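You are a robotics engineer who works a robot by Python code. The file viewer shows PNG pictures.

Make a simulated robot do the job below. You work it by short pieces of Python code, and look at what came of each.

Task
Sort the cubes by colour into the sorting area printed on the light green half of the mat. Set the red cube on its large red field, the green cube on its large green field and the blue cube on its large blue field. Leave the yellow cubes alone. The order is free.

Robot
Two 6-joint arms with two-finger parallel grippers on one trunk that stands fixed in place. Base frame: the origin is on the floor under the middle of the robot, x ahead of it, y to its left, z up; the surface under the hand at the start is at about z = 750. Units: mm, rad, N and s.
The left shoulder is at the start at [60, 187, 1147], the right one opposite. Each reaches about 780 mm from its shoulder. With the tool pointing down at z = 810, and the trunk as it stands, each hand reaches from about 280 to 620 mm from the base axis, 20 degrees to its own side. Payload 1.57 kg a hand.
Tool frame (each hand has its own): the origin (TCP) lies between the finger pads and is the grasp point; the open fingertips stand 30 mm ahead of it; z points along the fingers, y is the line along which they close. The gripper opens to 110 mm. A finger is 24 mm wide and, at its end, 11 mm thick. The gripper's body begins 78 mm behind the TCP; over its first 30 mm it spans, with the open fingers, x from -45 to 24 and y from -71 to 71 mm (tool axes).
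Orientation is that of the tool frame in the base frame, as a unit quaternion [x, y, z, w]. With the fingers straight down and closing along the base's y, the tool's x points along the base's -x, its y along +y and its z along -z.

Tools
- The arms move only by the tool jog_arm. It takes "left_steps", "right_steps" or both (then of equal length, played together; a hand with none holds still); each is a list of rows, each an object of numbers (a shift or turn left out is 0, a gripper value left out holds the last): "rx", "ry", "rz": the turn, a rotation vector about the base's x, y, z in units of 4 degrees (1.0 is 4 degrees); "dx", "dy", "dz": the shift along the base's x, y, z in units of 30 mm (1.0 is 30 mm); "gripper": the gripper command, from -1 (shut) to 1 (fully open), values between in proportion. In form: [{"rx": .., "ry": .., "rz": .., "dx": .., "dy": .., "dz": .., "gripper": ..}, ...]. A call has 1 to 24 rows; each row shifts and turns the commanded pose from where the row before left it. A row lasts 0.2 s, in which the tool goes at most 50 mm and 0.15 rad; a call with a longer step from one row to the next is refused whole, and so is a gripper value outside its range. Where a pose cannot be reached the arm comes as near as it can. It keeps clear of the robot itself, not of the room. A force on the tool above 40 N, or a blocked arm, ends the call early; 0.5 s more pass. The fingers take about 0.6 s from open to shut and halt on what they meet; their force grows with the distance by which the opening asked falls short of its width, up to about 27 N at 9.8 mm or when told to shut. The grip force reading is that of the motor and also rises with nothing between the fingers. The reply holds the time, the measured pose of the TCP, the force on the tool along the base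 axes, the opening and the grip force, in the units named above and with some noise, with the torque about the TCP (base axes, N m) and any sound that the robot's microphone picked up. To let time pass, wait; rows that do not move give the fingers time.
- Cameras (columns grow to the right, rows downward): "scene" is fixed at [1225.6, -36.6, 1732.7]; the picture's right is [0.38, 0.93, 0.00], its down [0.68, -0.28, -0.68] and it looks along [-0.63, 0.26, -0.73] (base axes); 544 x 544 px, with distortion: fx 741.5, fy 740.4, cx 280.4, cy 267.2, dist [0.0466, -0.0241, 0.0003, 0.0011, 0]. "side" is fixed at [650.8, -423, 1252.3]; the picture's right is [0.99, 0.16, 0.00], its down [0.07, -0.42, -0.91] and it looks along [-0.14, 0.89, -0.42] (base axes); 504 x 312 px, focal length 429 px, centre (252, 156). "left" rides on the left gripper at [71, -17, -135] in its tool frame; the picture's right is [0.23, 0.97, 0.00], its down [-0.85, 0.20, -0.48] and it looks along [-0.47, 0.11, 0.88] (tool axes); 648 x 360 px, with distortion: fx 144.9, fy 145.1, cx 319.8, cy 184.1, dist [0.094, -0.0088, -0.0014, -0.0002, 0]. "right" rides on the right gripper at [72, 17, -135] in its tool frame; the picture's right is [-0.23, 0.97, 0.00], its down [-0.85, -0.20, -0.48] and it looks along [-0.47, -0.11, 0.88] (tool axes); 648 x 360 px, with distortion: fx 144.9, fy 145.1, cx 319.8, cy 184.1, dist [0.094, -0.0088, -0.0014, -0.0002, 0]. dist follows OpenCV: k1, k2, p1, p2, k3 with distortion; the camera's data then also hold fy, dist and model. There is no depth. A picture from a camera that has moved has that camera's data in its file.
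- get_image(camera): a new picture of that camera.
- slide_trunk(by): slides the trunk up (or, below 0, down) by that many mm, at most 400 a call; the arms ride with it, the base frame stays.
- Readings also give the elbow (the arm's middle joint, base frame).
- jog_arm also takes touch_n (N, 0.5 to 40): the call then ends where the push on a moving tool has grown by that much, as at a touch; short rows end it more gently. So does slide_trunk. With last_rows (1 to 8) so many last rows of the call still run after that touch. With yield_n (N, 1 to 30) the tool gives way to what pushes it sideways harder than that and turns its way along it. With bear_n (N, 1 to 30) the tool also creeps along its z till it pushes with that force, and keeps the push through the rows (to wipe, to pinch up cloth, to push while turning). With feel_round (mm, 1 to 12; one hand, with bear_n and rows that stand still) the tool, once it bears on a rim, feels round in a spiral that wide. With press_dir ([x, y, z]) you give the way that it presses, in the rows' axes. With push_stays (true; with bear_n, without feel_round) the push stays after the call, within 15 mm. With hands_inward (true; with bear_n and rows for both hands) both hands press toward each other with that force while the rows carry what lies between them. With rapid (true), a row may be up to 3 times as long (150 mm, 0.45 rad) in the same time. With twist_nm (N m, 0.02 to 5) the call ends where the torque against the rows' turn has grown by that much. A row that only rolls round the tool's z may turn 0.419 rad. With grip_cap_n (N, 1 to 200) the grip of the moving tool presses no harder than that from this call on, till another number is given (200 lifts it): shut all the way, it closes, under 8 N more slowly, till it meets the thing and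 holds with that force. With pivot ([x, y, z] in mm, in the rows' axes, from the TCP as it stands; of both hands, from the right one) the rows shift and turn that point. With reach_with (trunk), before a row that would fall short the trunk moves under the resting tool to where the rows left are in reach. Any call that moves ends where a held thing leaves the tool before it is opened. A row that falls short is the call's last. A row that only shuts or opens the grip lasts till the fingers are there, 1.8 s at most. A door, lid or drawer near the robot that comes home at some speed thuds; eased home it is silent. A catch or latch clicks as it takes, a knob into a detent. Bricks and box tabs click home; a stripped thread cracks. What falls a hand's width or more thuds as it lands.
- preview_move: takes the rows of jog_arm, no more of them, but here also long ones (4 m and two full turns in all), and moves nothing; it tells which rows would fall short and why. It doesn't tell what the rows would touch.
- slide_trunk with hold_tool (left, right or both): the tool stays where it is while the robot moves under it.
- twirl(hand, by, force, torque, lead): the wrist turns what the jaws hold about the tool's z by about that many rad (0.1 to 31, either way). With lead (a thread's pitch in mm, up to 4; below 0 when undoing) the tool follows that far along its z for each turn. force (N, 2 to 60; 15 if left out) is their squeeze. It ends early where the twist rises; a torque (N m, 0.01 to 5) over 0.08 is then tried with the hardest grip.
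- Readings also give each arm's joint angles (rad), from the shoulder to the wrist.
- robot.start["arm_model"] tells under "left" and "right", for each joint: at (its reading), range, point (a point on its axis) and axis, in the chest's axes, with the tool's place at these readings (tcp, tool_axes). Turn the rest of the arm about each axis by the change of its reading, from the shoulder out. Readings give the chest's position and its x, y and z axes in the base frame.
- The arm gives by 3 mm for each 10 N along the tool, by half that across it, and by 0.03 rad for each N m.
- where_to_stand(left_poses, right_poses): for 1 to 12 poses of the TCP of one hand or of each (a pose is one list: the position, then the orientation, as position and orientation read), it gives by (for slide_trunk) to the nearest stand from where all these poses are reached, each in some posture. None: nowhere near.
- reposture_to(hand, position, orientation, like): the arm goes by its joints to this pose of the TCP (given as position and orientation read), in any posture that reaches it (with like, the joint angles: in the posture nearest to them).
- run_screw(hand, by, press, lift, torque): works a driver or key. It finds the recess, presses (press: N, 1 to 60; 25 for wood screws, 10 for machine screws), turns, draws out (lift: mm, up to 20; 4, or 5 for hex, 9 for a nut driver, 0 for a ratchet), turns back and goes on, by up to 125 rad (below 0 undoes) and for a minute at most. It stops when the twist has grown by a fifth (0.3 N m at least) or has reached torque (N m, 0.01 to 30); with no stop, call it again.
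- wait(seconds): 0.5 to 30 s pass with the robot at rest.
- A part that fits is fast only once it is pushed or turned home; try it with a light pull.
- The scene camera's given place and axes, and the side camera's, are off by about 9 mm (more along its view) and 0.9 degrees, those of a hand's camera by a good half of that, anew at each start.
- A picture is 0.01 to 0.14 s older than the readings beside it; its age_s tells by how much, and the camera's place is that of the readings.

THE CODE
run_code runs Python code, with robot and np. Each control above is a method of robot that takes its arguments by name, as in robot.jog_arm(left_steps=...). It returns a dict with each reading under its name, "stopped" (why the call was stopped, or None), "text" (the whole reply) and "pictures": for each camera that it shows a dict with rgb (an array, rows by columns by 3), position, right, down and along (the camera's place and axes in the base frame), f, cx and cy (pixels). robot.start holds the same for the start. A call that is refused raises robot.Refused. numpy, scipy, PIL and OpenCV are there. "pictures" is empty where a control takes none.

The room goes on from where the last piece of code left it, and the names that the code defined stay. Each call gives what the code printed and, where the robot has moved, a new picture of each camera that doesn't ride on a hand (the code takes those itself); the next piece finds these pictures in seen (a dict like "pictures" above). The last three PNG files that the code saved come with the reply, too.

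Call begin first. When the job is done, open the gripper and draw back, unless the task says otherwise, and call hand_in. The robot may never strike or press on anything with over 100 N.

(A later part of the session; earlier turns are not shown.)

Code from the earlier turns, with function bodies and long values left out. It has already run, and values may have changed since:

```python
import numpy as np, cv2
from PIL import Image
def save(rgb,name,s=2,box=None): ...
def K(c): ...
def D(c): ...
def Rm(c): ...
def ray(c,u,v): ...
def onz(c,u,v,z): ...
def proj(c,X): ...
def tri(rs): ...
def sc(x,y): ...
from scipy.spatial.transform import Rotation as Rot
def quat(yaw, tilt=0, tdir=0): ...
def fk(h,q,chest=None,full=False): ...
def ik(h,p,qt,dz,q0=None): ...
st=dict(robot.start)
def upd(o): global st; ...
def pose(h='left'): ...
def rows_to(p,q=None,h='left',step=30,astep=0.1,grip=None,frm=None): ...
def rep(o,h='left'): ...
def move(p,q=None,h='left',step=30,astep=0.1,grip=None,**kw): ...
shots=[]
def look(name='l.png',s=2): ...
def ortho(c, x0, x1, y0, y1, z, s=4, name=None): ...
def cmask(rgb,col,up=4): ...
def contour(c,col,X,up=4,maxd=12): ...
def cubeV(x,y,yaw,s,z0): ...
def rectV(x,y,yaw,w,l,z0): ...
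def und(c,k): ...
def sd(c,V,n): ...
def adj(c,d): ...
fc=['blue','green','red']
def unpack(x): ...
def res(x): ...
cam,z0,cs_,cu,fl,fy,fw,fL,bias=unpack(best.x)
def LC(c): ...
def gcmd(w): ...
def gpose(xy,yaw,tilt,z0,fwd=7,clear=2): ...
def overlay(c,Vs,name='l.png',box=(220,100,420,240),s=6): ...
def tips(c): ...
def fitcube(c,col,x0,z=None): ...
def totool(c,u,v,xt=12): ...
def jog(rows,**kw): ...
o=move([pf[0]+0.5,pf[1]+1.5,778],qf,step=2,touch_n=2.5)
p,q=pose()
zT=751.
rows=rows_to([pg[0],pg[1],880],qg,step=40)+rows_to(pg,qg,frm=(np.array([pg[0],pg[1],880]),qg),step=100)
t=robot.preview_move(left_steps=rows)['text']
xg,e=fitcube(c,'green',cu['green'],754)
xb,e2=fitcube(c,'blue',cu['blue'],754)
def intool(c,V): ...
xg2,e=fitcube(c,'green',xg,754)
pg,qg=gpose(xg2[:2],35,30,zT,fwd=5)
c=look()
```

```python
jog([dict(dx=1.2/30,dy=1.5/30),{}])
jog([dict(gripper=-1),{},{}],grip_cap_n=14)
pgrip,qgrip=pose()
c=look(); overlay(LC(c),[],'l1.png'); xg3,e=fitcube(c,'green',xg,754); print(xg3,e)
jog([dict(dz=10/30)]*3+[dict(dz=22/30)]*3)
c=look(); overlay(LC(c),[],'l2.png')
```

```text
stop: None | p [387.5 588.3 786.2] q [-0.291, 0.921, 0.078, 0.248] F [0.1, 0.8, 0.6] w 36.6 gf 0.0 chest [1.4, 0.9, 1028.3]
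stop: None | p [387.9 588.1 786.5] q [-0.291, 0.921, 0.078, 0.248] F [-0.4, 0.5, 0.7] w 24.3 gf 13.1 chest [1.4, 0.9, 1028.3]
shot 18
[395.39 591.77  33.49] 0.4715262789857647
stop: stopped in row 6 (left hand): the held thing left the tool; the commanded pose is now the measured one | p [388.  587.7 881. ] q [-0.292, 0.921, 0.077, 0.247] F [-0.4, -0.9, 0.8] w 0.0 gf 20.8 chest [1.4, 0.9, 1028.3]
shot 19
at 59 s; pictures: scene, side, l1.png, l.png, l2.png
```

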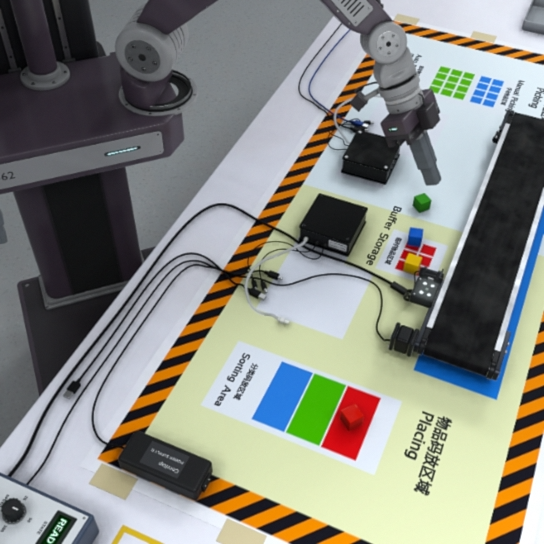

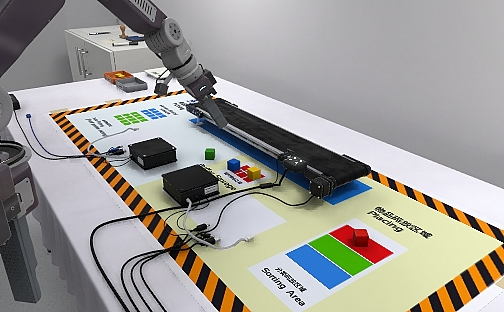

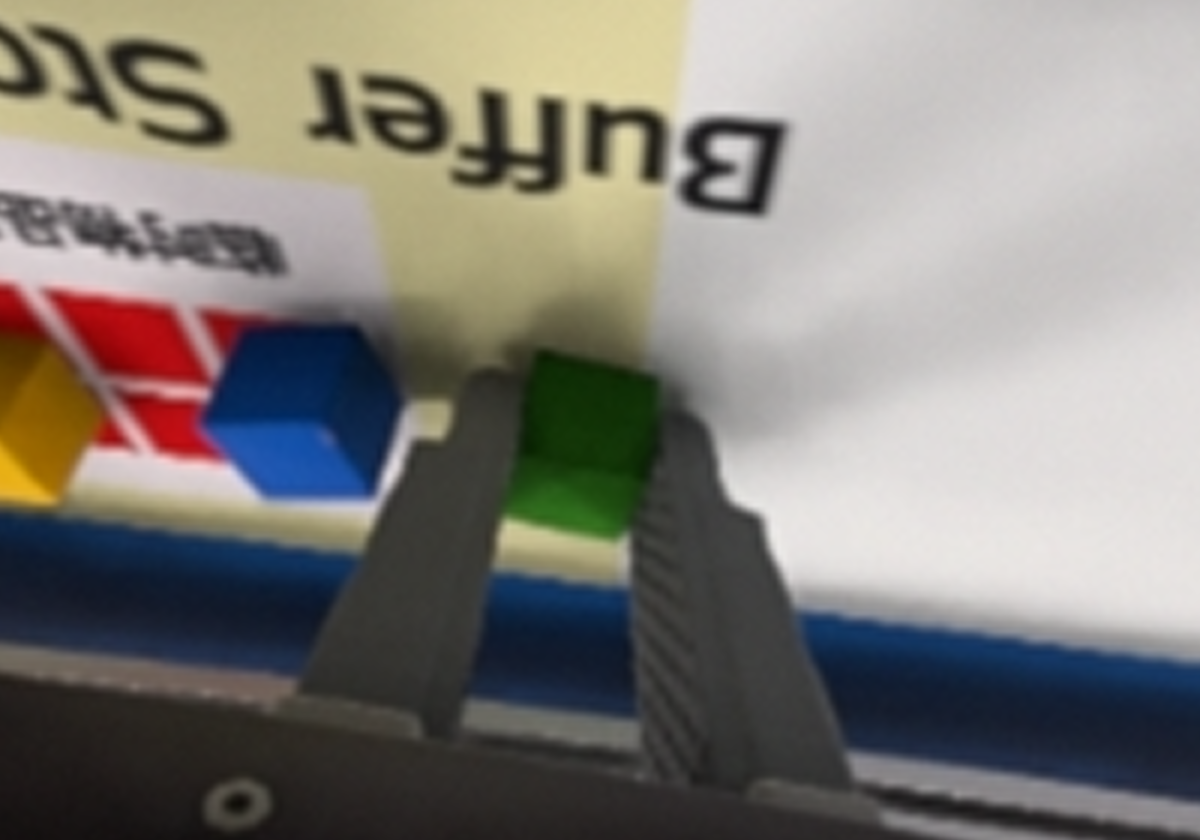

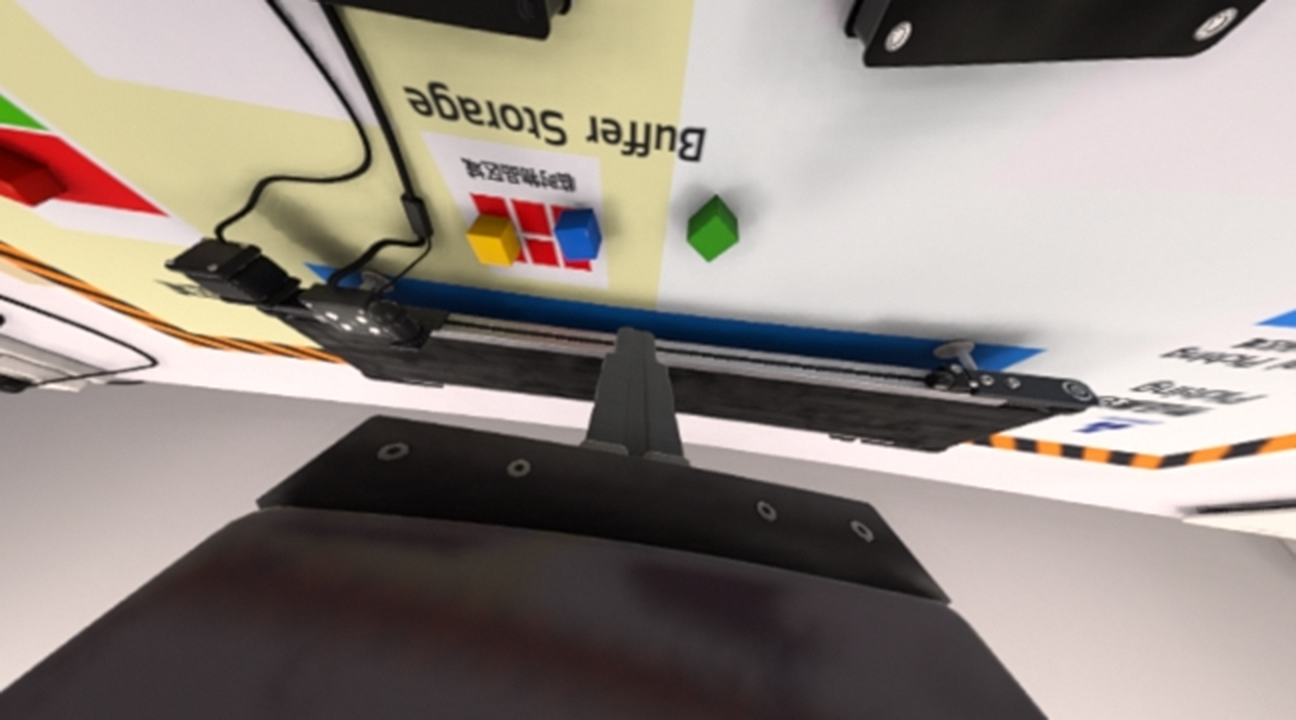

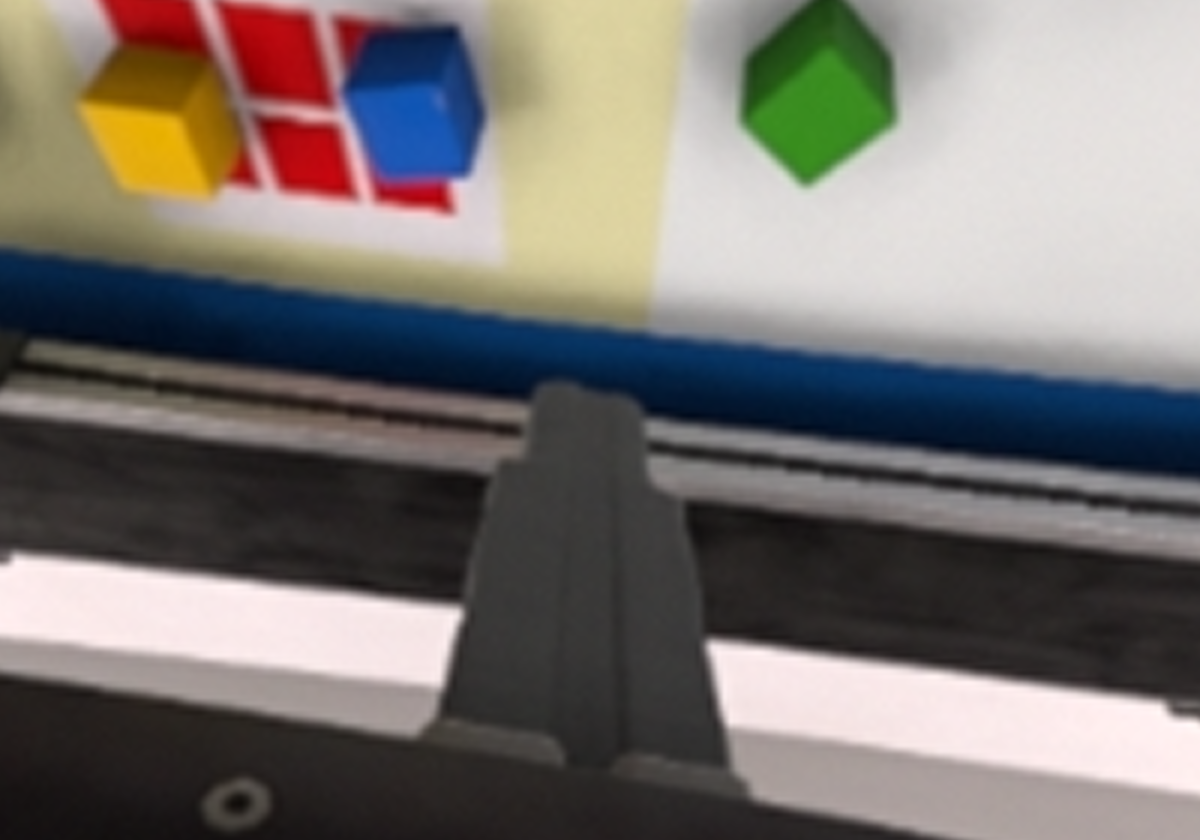

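```python
print(o['text'][-300:] if False else st['text'][-400:])
c=shots[-1]
g0=onz(LC(c),356.5,114,766); print(g0)
xg,e=fitcube(c,'green',[g0[0],g0[1],80],754); print(xg,e)
print(fitcube(c,'blue',cu['blue'],754),fitcube(c,'yellow',cu['yellow'],754))
pg,qg=gpose(xg[:2],xg[2],30,zT,fwd=5); print(pg)
rows=rows_to([pg[0],pg[1],860],qg,step=40)+rows_to(pg,qg,frm=(np.array([pg[0],pg[1],860]),qg),step=100)
t=robot.preview_move(left_steps=rows)['text'];print(t)
print(ik('left',pg,qg,-120))
```

```text
0.138, 0.0, 1.943, -0.002, 1.061, -0.01]
right_elbow: [131.5, -187.1, 1306.4]
left joints allow a turn about the tool's z of: [2.094, -3.84]
trunk travel left (down, up): [-556.0, 434.0]
chest position: [1.4, 0.9, 1028.3]
chest axes: [[1.0, 0.0, -0.0007], [0.0, 1.0, -0.001], [0.0007, 0.001, 1.0]]
stopped in row 6 (left hand): the held thing left the tool; the commanded pose is now the measured one
[352.56 612.1  766.  ]
[354.03 612.38  94.73] 0.19518246955495608
(array([431.55, 555.31,  57.37]), 0.2467913400290682) (array([491.07, 517.63,  45.84]), 0.2940711265006116)
[354.85 602.41 784.98]
every row is in reach
(array([ 0.77,  0.91,  0.  ,  1.59, -0.97,  0.49,  1.72]), np.float64(2.0680354257494358e-13))
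at 59 s; pictures: scene, side
```

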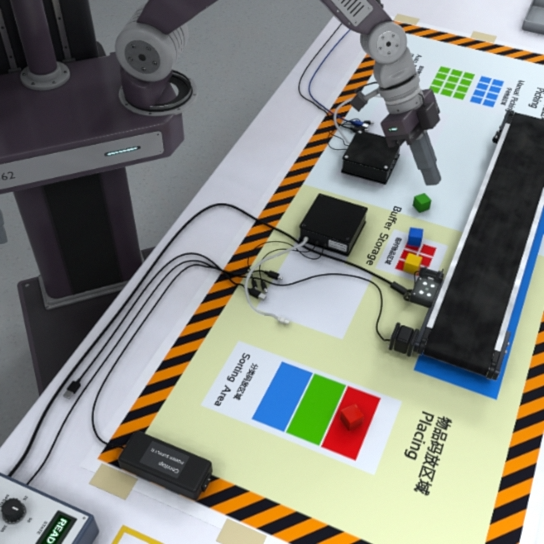

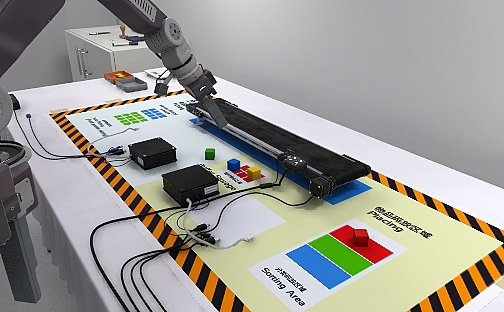

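```python
jog([dict(gripper=gcmd(46)),{}])
pg,qg=gpose(xg[:2],xg[2],30,zT,fwd=7)
move([pg[0],pg[1],870],qg)
move(pg+[0,0,34],qg,step=12,touch_n=4); upd(robot.wait(seconds=0.5))
c=look(); xg2,e=fitcube(c,'green',xg,754); print(xg2,e,np.sort(intool(c,cubeV(*xg2,25,754))[:4,1]))
overlay(LC(c),[cubeV(*xg2,25,754),tips(c)],'l2.png')
```

```text
stop: None | p [388.6 589.7 883. ] q [-0.291, 0.921, 0.077, 0.247] F [-0.4, -0.2, -0.3] w 45.8 gf 0.1 chest [1.3, 0.9, 1028.3]
stop: None | p [353.5 603.5 868.4] q [0.713, -0.652, -0.191, -0.176] F [-0.3, 0.5, 0.2] w 45.8 gf 0.1 chest [1.5, 0.8, 1028.3]
stop: None | p [353.8 604.6 819.9] q [0.71, -0.655, -0.19, -0.175] F [0.0, 0.1, -0.1] w 45.8 gf 0.0 chest [1.7, 0.9, 1028.3]
shot 20
[355.82 611.44  95.45] 0.17517460797646422 [-15.47 -15.11   9.52   9.89]
at 66 s; pictures: scene, side, l.png, l2.png
```

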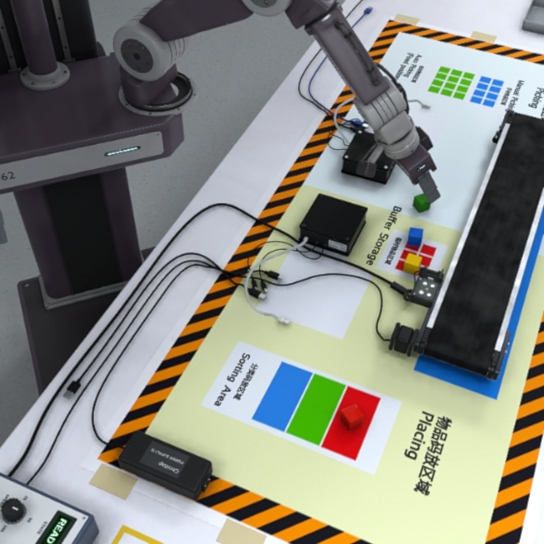

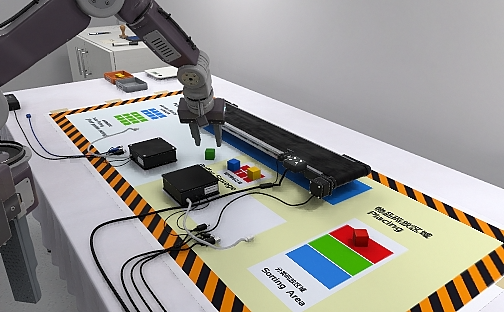

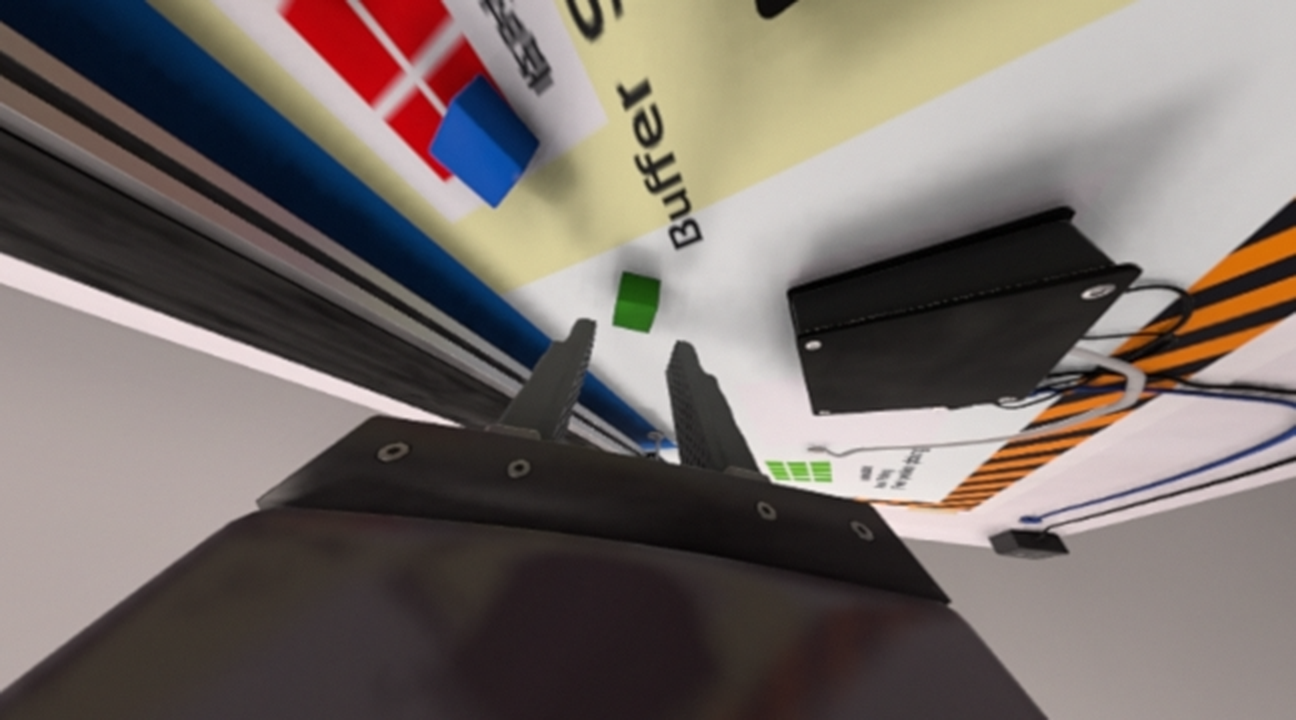

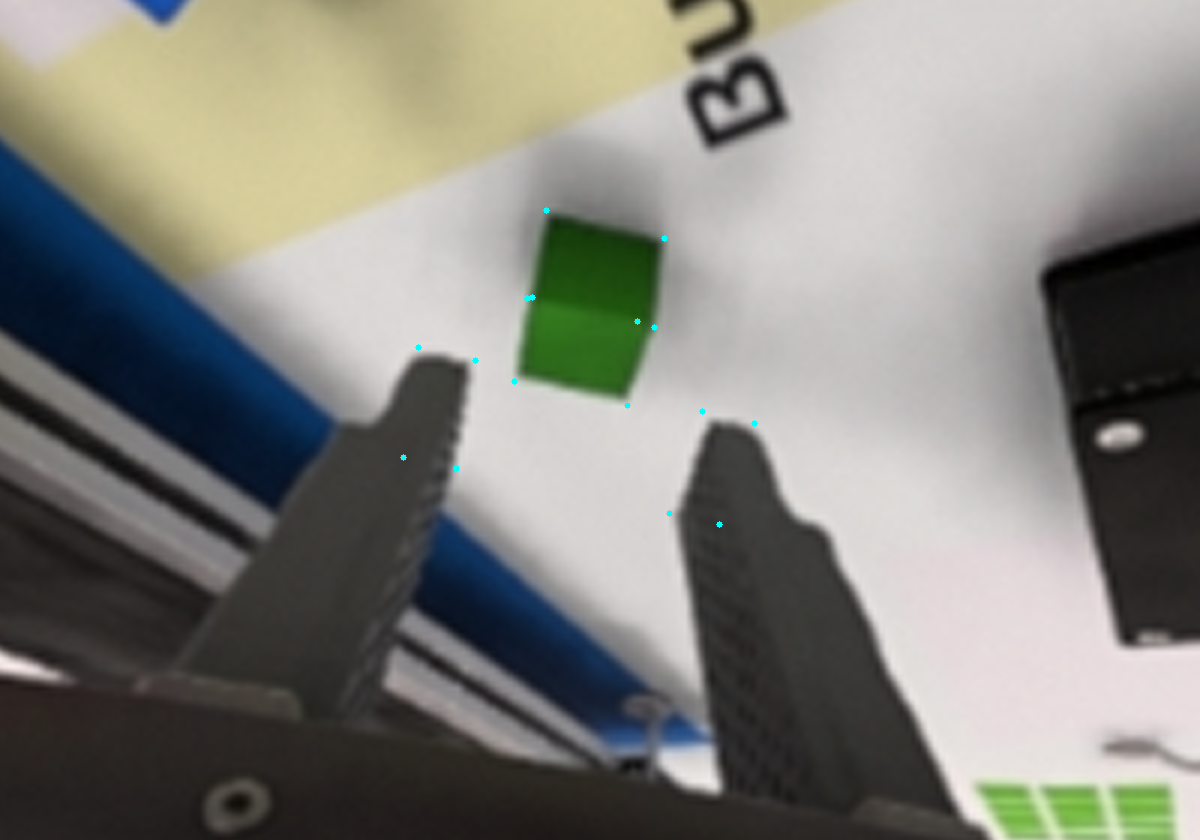

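```python
def quiet_move(p,q=None,step=2,**kw):
    o=upd(robot.jog_arm(left_steps=rows_to(p,q,step=step),**kw)); rep(o); return o
pg,qg=gpose(xg2[:2],95.2,30,zT,fwd=7)
quiet_move(pg+[0,0,12],qg,step=6,touch_n=3)
quiet_move(pg+[0,0,-8],qg,step=2,touch_n=2.5); upd(robot.wait(seconds=0.5)); rep(st)
c=look(); x3,e=fitcube(c,'green',xg2,753); print(x3,e,intool(c,cubeV(*x3,25,753)).mean(0)); overlay(LC(c),[cubeV(*x3,25,753),tips(c)],'l2.png')
```

```text
stop: None | p [357.5 603.7 796.8] q [0.713, -0.652, -0.192, -0.172] F [-0.4, 0.2, -0.9] w 45.8 gf 0.1 chest [1.7, 0.9, 1028.3]
stop: stopped in row 9 (left hand): the force on the tool changed by as much as was asked; the commanded pose now lies on the row's line, as far along as the tool got | p [356.7 601.8 783.2] q [0.712, -0.652, -0.192, -0.177] F [-0.3, 0.5, 1.3] w 45.6 gf 0.1 chest [1.4, 0.7, 1028.3]
stop: None | p [356.7 601.8 783.2] q [0.712, -0.652, -0.192, -0.177] F [-0.7, 1.1, 1.0] w 45.6 gf 0.1 chest [1.4, 0.8, 1028.3]
shot 21
[355.89 612.26  95.58] 0.17430288385372128 [-0.14 -0.07 20.57]
at 70 s; pictures: scene, side, l.png, l2.png
```

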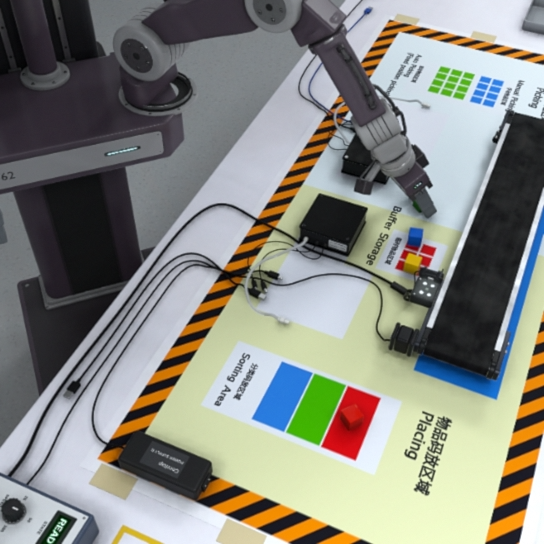

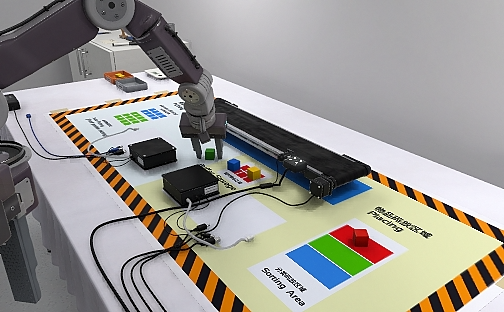

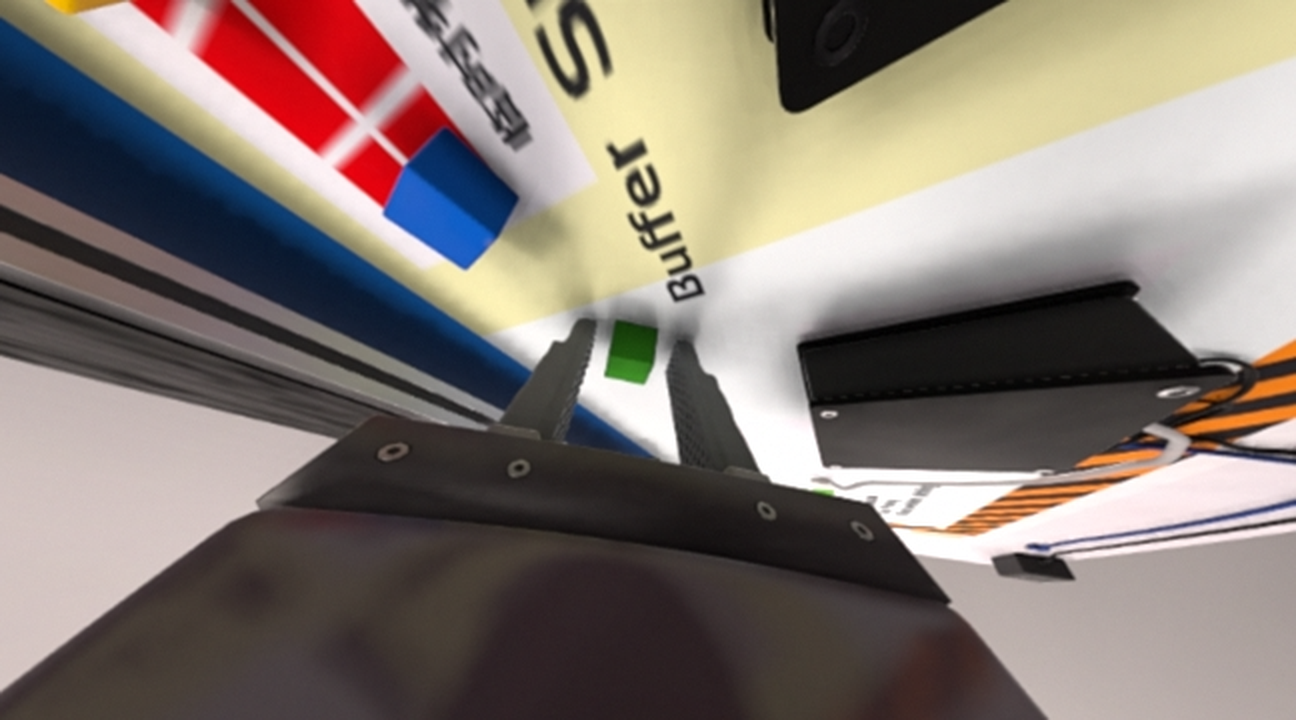

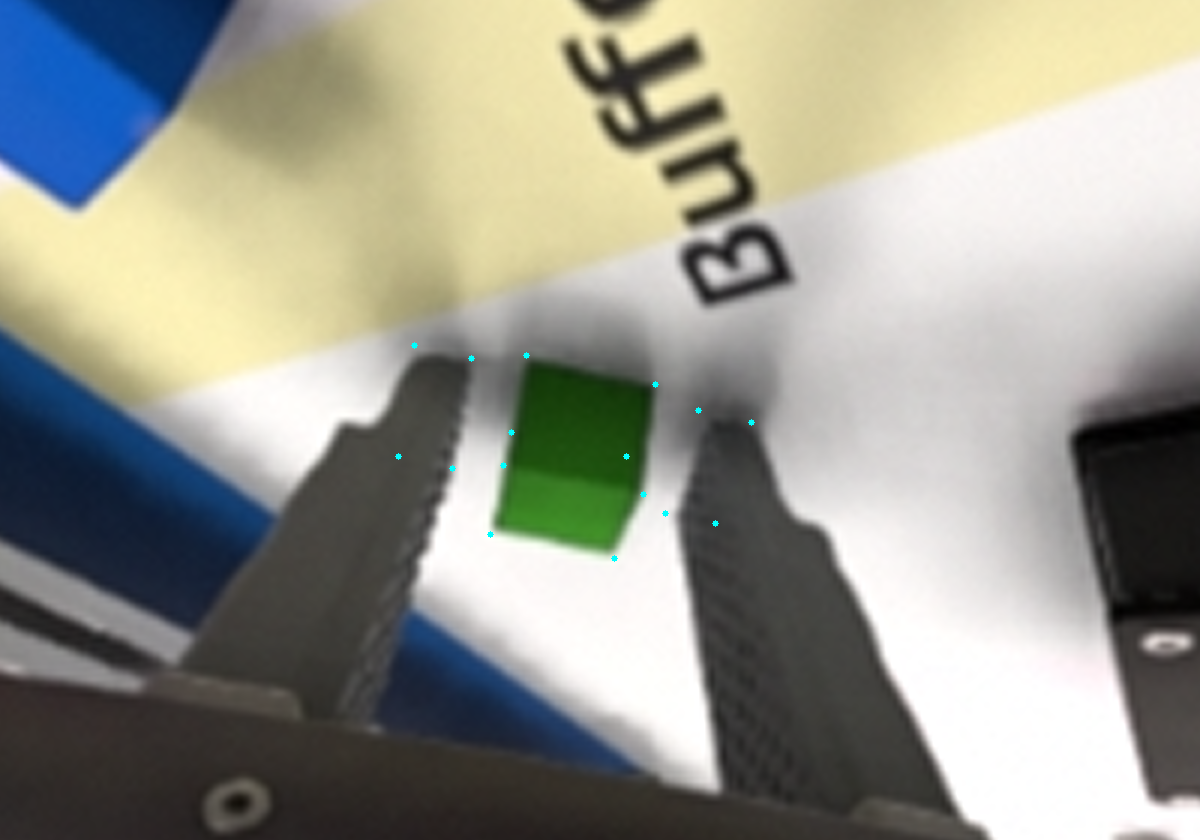

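```python
jog([dict(dz=1/30),{}])
jog([dict(gripper=-1),{},{},{}],grip_cap_n=24)
pgrip,qgrip=pose()
c1=look()
jog([dict(dz=5/30)]*3)
c2=look()
upd(robot.wait(seconds=2)); rep(st)
c3=look()
def strip(cs,name='l2.png',box=(285,145,350,205),s=6):
    Image.fromarray(np.hstack([cv2.resize(c['rgb'][box[1]:box[3],box[0]:box[2]],None,fx=s,fy=s,interpolation=cv2.INTER_CUBIC) for c in cs])).save(name)
strip([c1,c2,c3])
```

```text
stop: None | p [356.2 601.9 783.7] q [0.712, -0.652, -0.193, -0.176] F [0.5, 0.4, -0.4] w 45.7 gf 0.1 chest [1.6, 0.8, 1028.3]
stop: None | p [356.8 603.4 782.3] q [0.712, -0.652, -0.194, -0.174] F [-0.1, 1.2, 0.6] w 24.1 gf 23.6 chest [1.6, 0.8, 1028.3]
shot 22
stop: None | p [356.5 603.5 798.5] q [0.712, -0.652, -0.193, -0.174] F [0.3, -0.4, -0.8] w 24.1 gf 23.5 chest [1.5, 0.8, 1028.3]
shot 23
stop: None | p [356.7 603.7 798.3] q [0.712, -0.652, -0.194, -0.174] F [-0.3, 0.5, -0.8] w 24.1 gf 23.3 chest [1.6, 0.8, 1028.3]
shot 24
at 75 s; pictures: scene, side, l.png, l2.png
```

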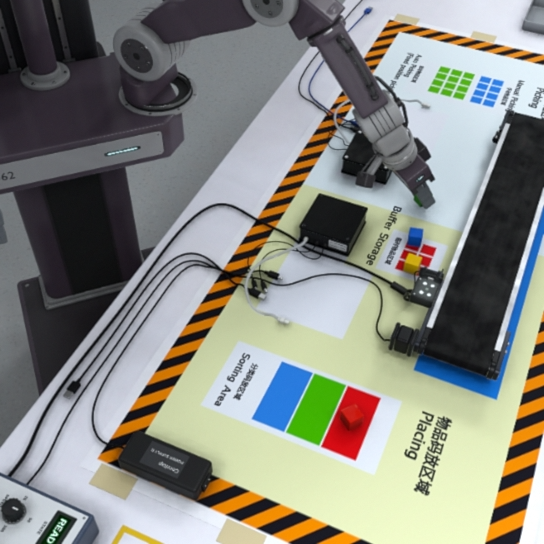

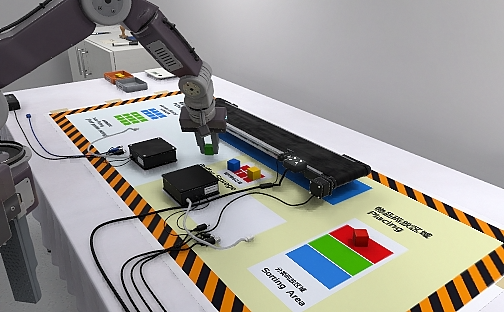

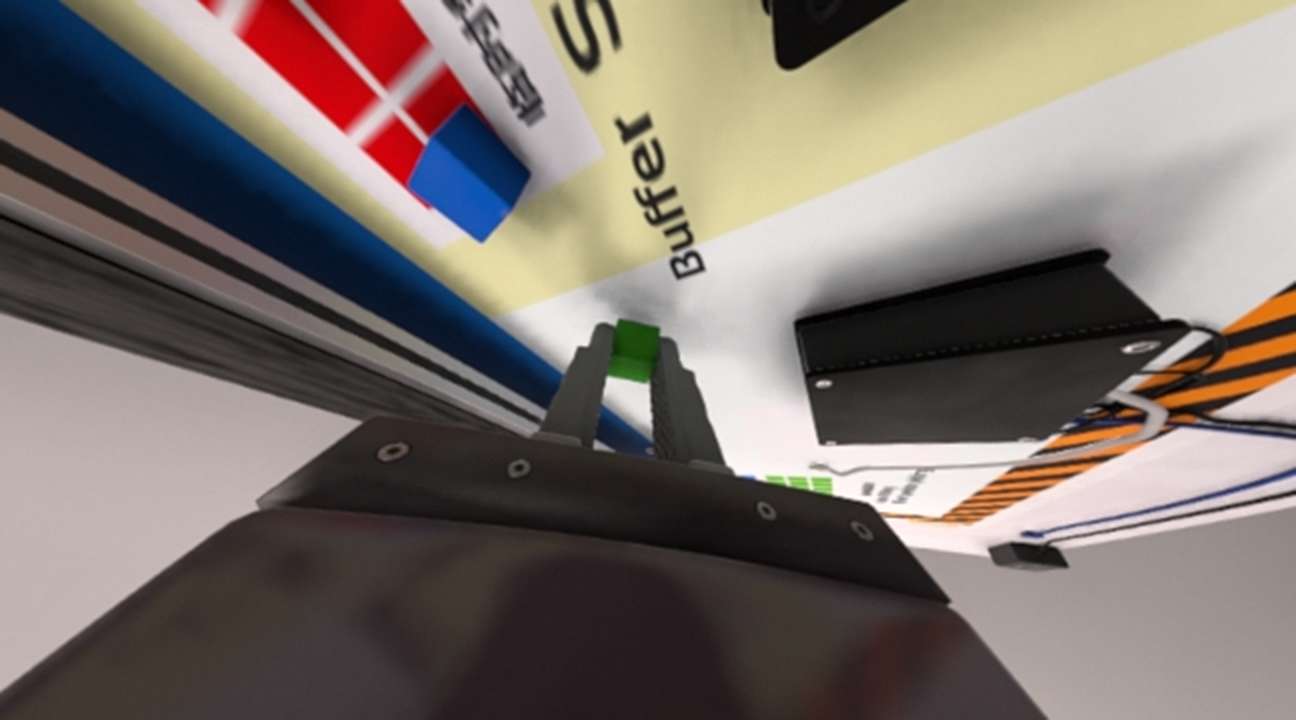

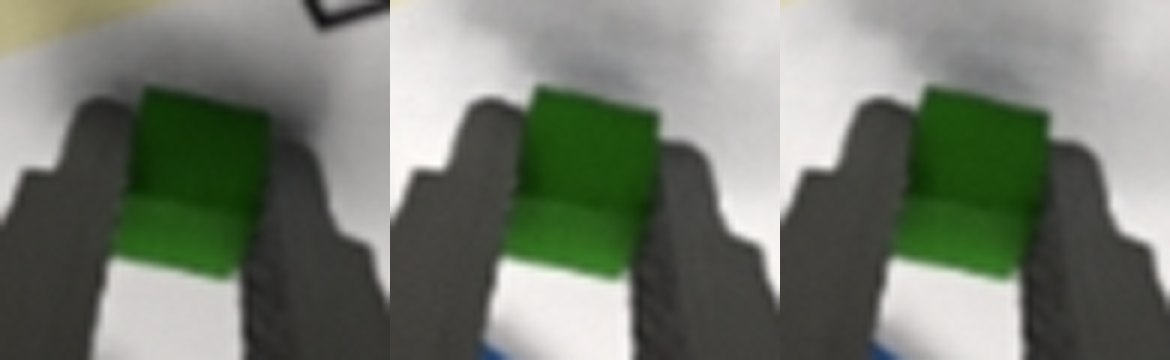

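```python
pf,qf=gpose(fl['green'],5,30,zT,fwd=7); print(pf)
wps=[([356,603,855],quat(95,30,95)),([400,530,858],quat(60,30,60)),([490,420,855],quat(30,30,30)),([600,310,840],quat(14,30,14)),([pf[0],pf[1],815],qf)]
fr=pose(); rows=[]
for p,q in wps: rows+=rows_to(p,q,frm=fr,step=200,astep=1); fr=(np.array(p,float),q)
rows+=rows_to(pf,qf,frm=fr,step=200)
t=robot.preview_move(left_steps=rows)['text'];print(t)
if 'every row is in reach' in t:
    for i,(p,q) in enumerate(wps):
        o=move(p,q,step=8 if i==0 else 16,astep=0.07)
        if o['stopped'] or st['left_grip_width']<20: break
    upd(robot.wait(seconds=0.5))
    c=look(); overlay(LC(c),[rectV(*fl[k],fy,fw,fL,754) for k in fc]+[cubeV(*fl['green'],5,25,754)],'l2.png')
```

```text
[685.69 244.49 784.98]
every row is in reach
stop: None | p [355.1 601.9 854.7] q [0.713, -0.652, -0.189, -0.176] F [0.0, 0.1, -0.4] w 24.1 gf 23.6 chest [1.5, 0.7, 1028.3]
stop: None | p [399.9 529.8 859.5] q [-0.482, 0.836, 0.128, 0.228] F [-0.4, 0.1, 0.6] w 24.1 gf 23.6 chest [1.5, 0.6, 1028.3]
stop: None | p [490.7 420.  854.3] q [-0.25, 0.934, 0.068, 0.246] F [-0.5, 0.4, -0.7] w 24.1 gf 23.1 chest [0.7, 0.2, 1028.1]
stop: None | p [599.3 310.3 841.5] q [-0.12, 0.958, 0.029, 0.259] F [0.0, -0.5, 0.1] w 24.1 gf 23.5 chest [0.9, -0.0, 1028.1]
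stop: None | p [686.8 244.8 815.5] q [-0.043, 0.965, 0.013, 0.257] F [0.5, -0.9, -0.1] w 24.1 gf 23.1 chest [1.7, -0.0, 1028.0]
shot 25
at 87 s; pictures: scene, side, l.png, l2.png
```

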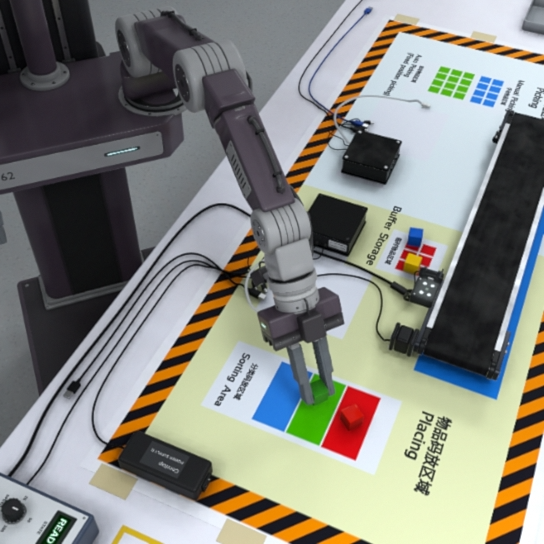

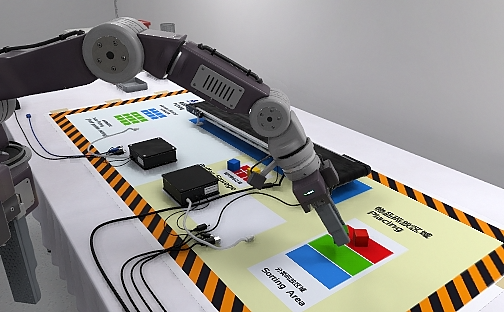

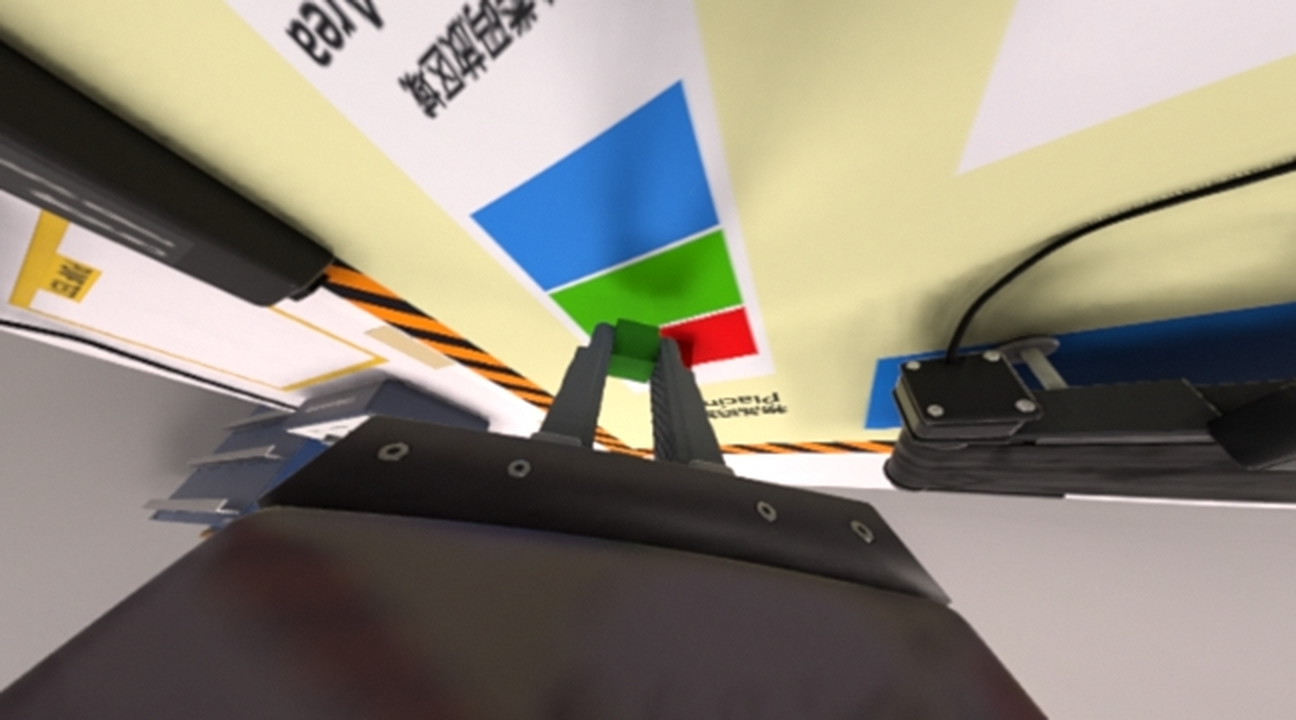

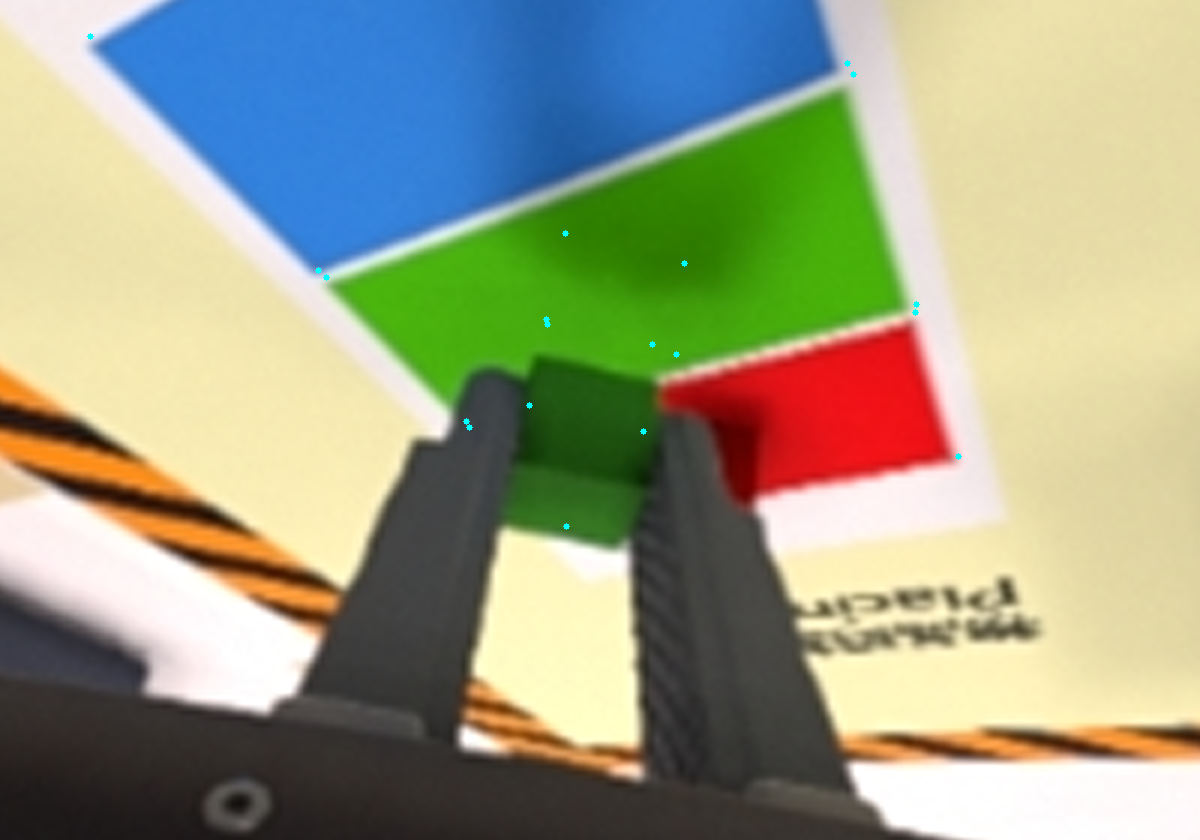

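```python
quiet_move([pf[0]-0.5,pf[1],794],qf,step=6,touch_n=3)
o=quiet_move([pf[0]-0.5,pf[1],777],qf,step=2,touch_n=2.5); upd(robot.wait(seconds=0.5)); rep(st)
c=look(); overlay(LC(c),[cubeV(*fl['green'],5,25,753)],'l2.png')
```

```text
stop: None | p [683.5 244.2 792.1] q [-0.04, 0.965, 0.011, 0.259] F [-0.1, 0.3, -0.7] w 24.1 gf 23.0 chest [1.7, -0.0, 1028.0]
stop: stopped in row 7 (left hand): the force on the tool changed by as much as was asked; the commanded pose now lies on the row's line, as far along as the tool got | p [685.5 244.5 784.4] q [-0.04, 0.965, 0.011, 0.259] F [-0.9, 0.0, 0.1] w 24.1 gf 23.9 chest [1.6, -0.0, 1028.0]
stop: None | p [685.4 244.4 784.4] q [-0.04, 0.965, 0.011, 0.259] F [0.6, -0.1, -0.3] w 24.1 gf 23.6 chest [1.6, -0.1, 1028.0]
shot 26
at 91 s; pictures: scene, side, l.png, l2.png
```

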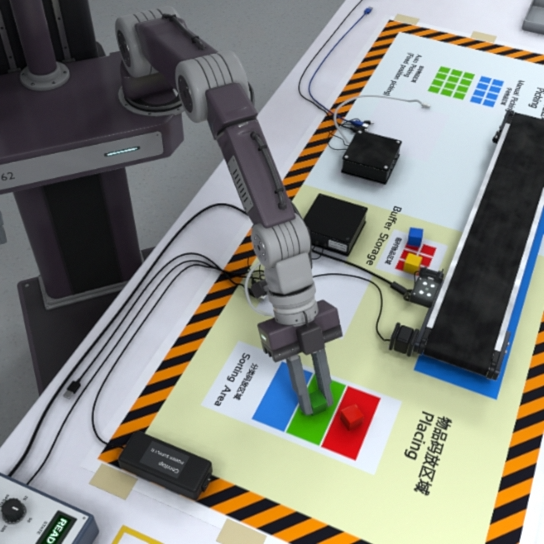

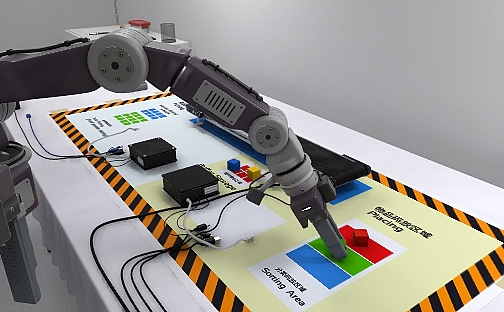

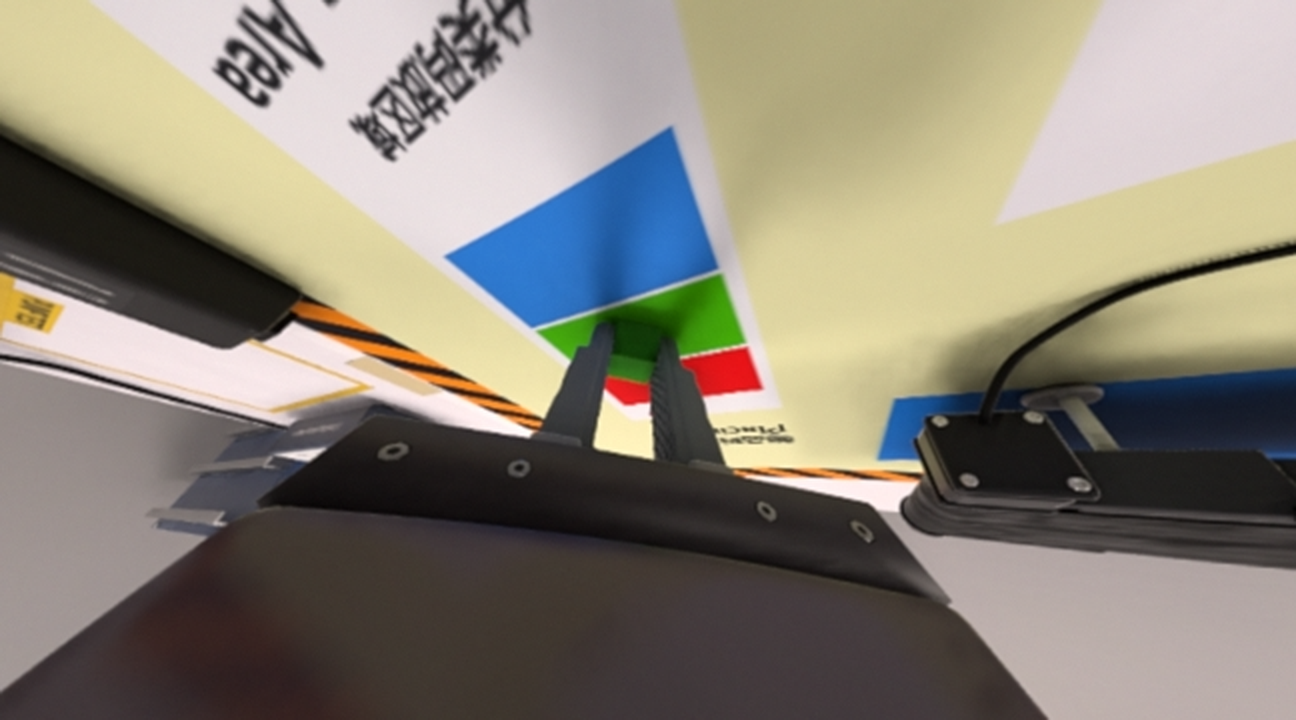

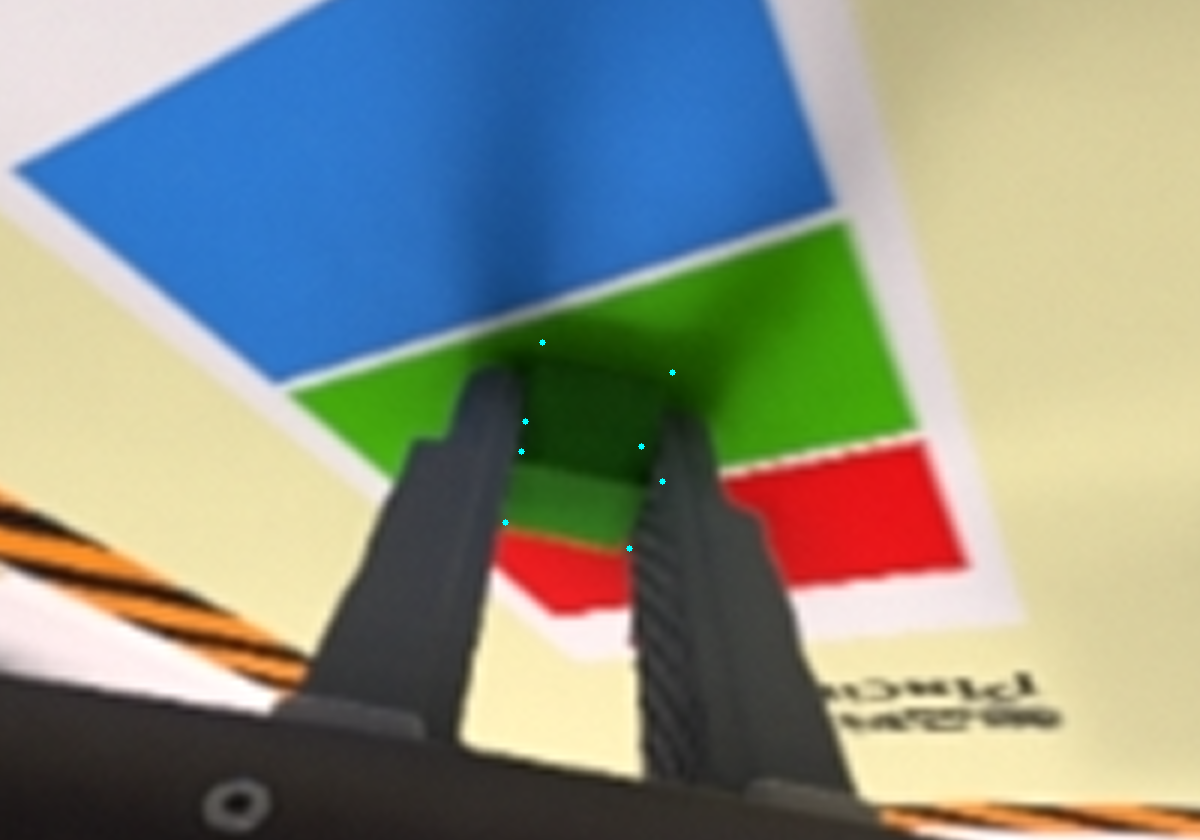

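```python
jog([dict(gripper=gcmd(38)),{},{}])
p,q=pose()
move(p+[-14,-1,45],step=10)
move([630,260,870],quat(10,26,10)); upd(robot.wait(seconds=0.5))
c=look(); overlay(LC(c),[cubeV(*fl['green'],5,25,754)],'l1.png')
xb=np.array([432.5,555.7,56.6])
pg,qg=gpose(xb[:2],xb[2],24,zT,fwd=5); print(pg)
move([pg[0],pg[1],870],qg,grip=gcmd(44))
move(pg+[0,0,34],qg,step=12,touch_n=4); upd(robot.wait(seconds=0.5))
c=look(); xb2,e=fitcube(c,'blue',xb,753.5); xy_,e2=fitcube(c,'yellow',cu['yellow'],753.5); print(xb2,e,np.sort(intool(c,cubeV(*xb2,25,754))[:4,1]),xy_,np.sort(intool(c,cubeV(*xy_,25,754))[:4,1]))
overlay(LC(c),[cubeV(*xb2,25,753.5),tips(c)],'l2.png')
```

```text
stop: None | p [685.  244.  784.3] q [-0.04, 0.965, 0.011, 0.259] F [-0.1, 0.4, 0.4] w 38.1 gf 0.1 chest [1.6, -0.0, 1028.0]
stop: None | p [670.8 243.5 828.9] q [-0.04, 0.965, 0.011, 0.259] F [-0.5, 0.2, -0.2] w 38.1 gf 0.0 chest [1.6, -0.0, 1028.0]
stop: None | p [631.  260.  869.9] q [-0.089, 0.971, 0.021, 0.222] F [-0.5, 0.6, -0.1] w 38.1 gf 0.0 chest [1.4, -0.0, 1028.0]
shot 27
[428.54 549.69 785.29]
stop: None | p [429.1 548.7 872.2] q [-0.462, 0.862, 0.097, 0.185] F [-0.2, 0.2, -0.3] w 44.2 gf 0.0 chest [2.1, 0.2, 1028.3]
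stop: None | p [429.1 548.5 815.5] q [-0.462, 0.862, 0.101, 0.182] F [0.3, 0.2, 0.0] w 44.2 gf 0.0 chest [2.3, 0.4, 1028.3]
shot 28
[434.33 556.06  57.81] 0.23767107593769068 [-13.34 -12.75  11.65  12.24] [493.67 518.43  44.24] [-85.66 -80.37 -61.23 -55.94]
at 101 s; pictures: scene, side, l1.png, l.png, l2.png
```

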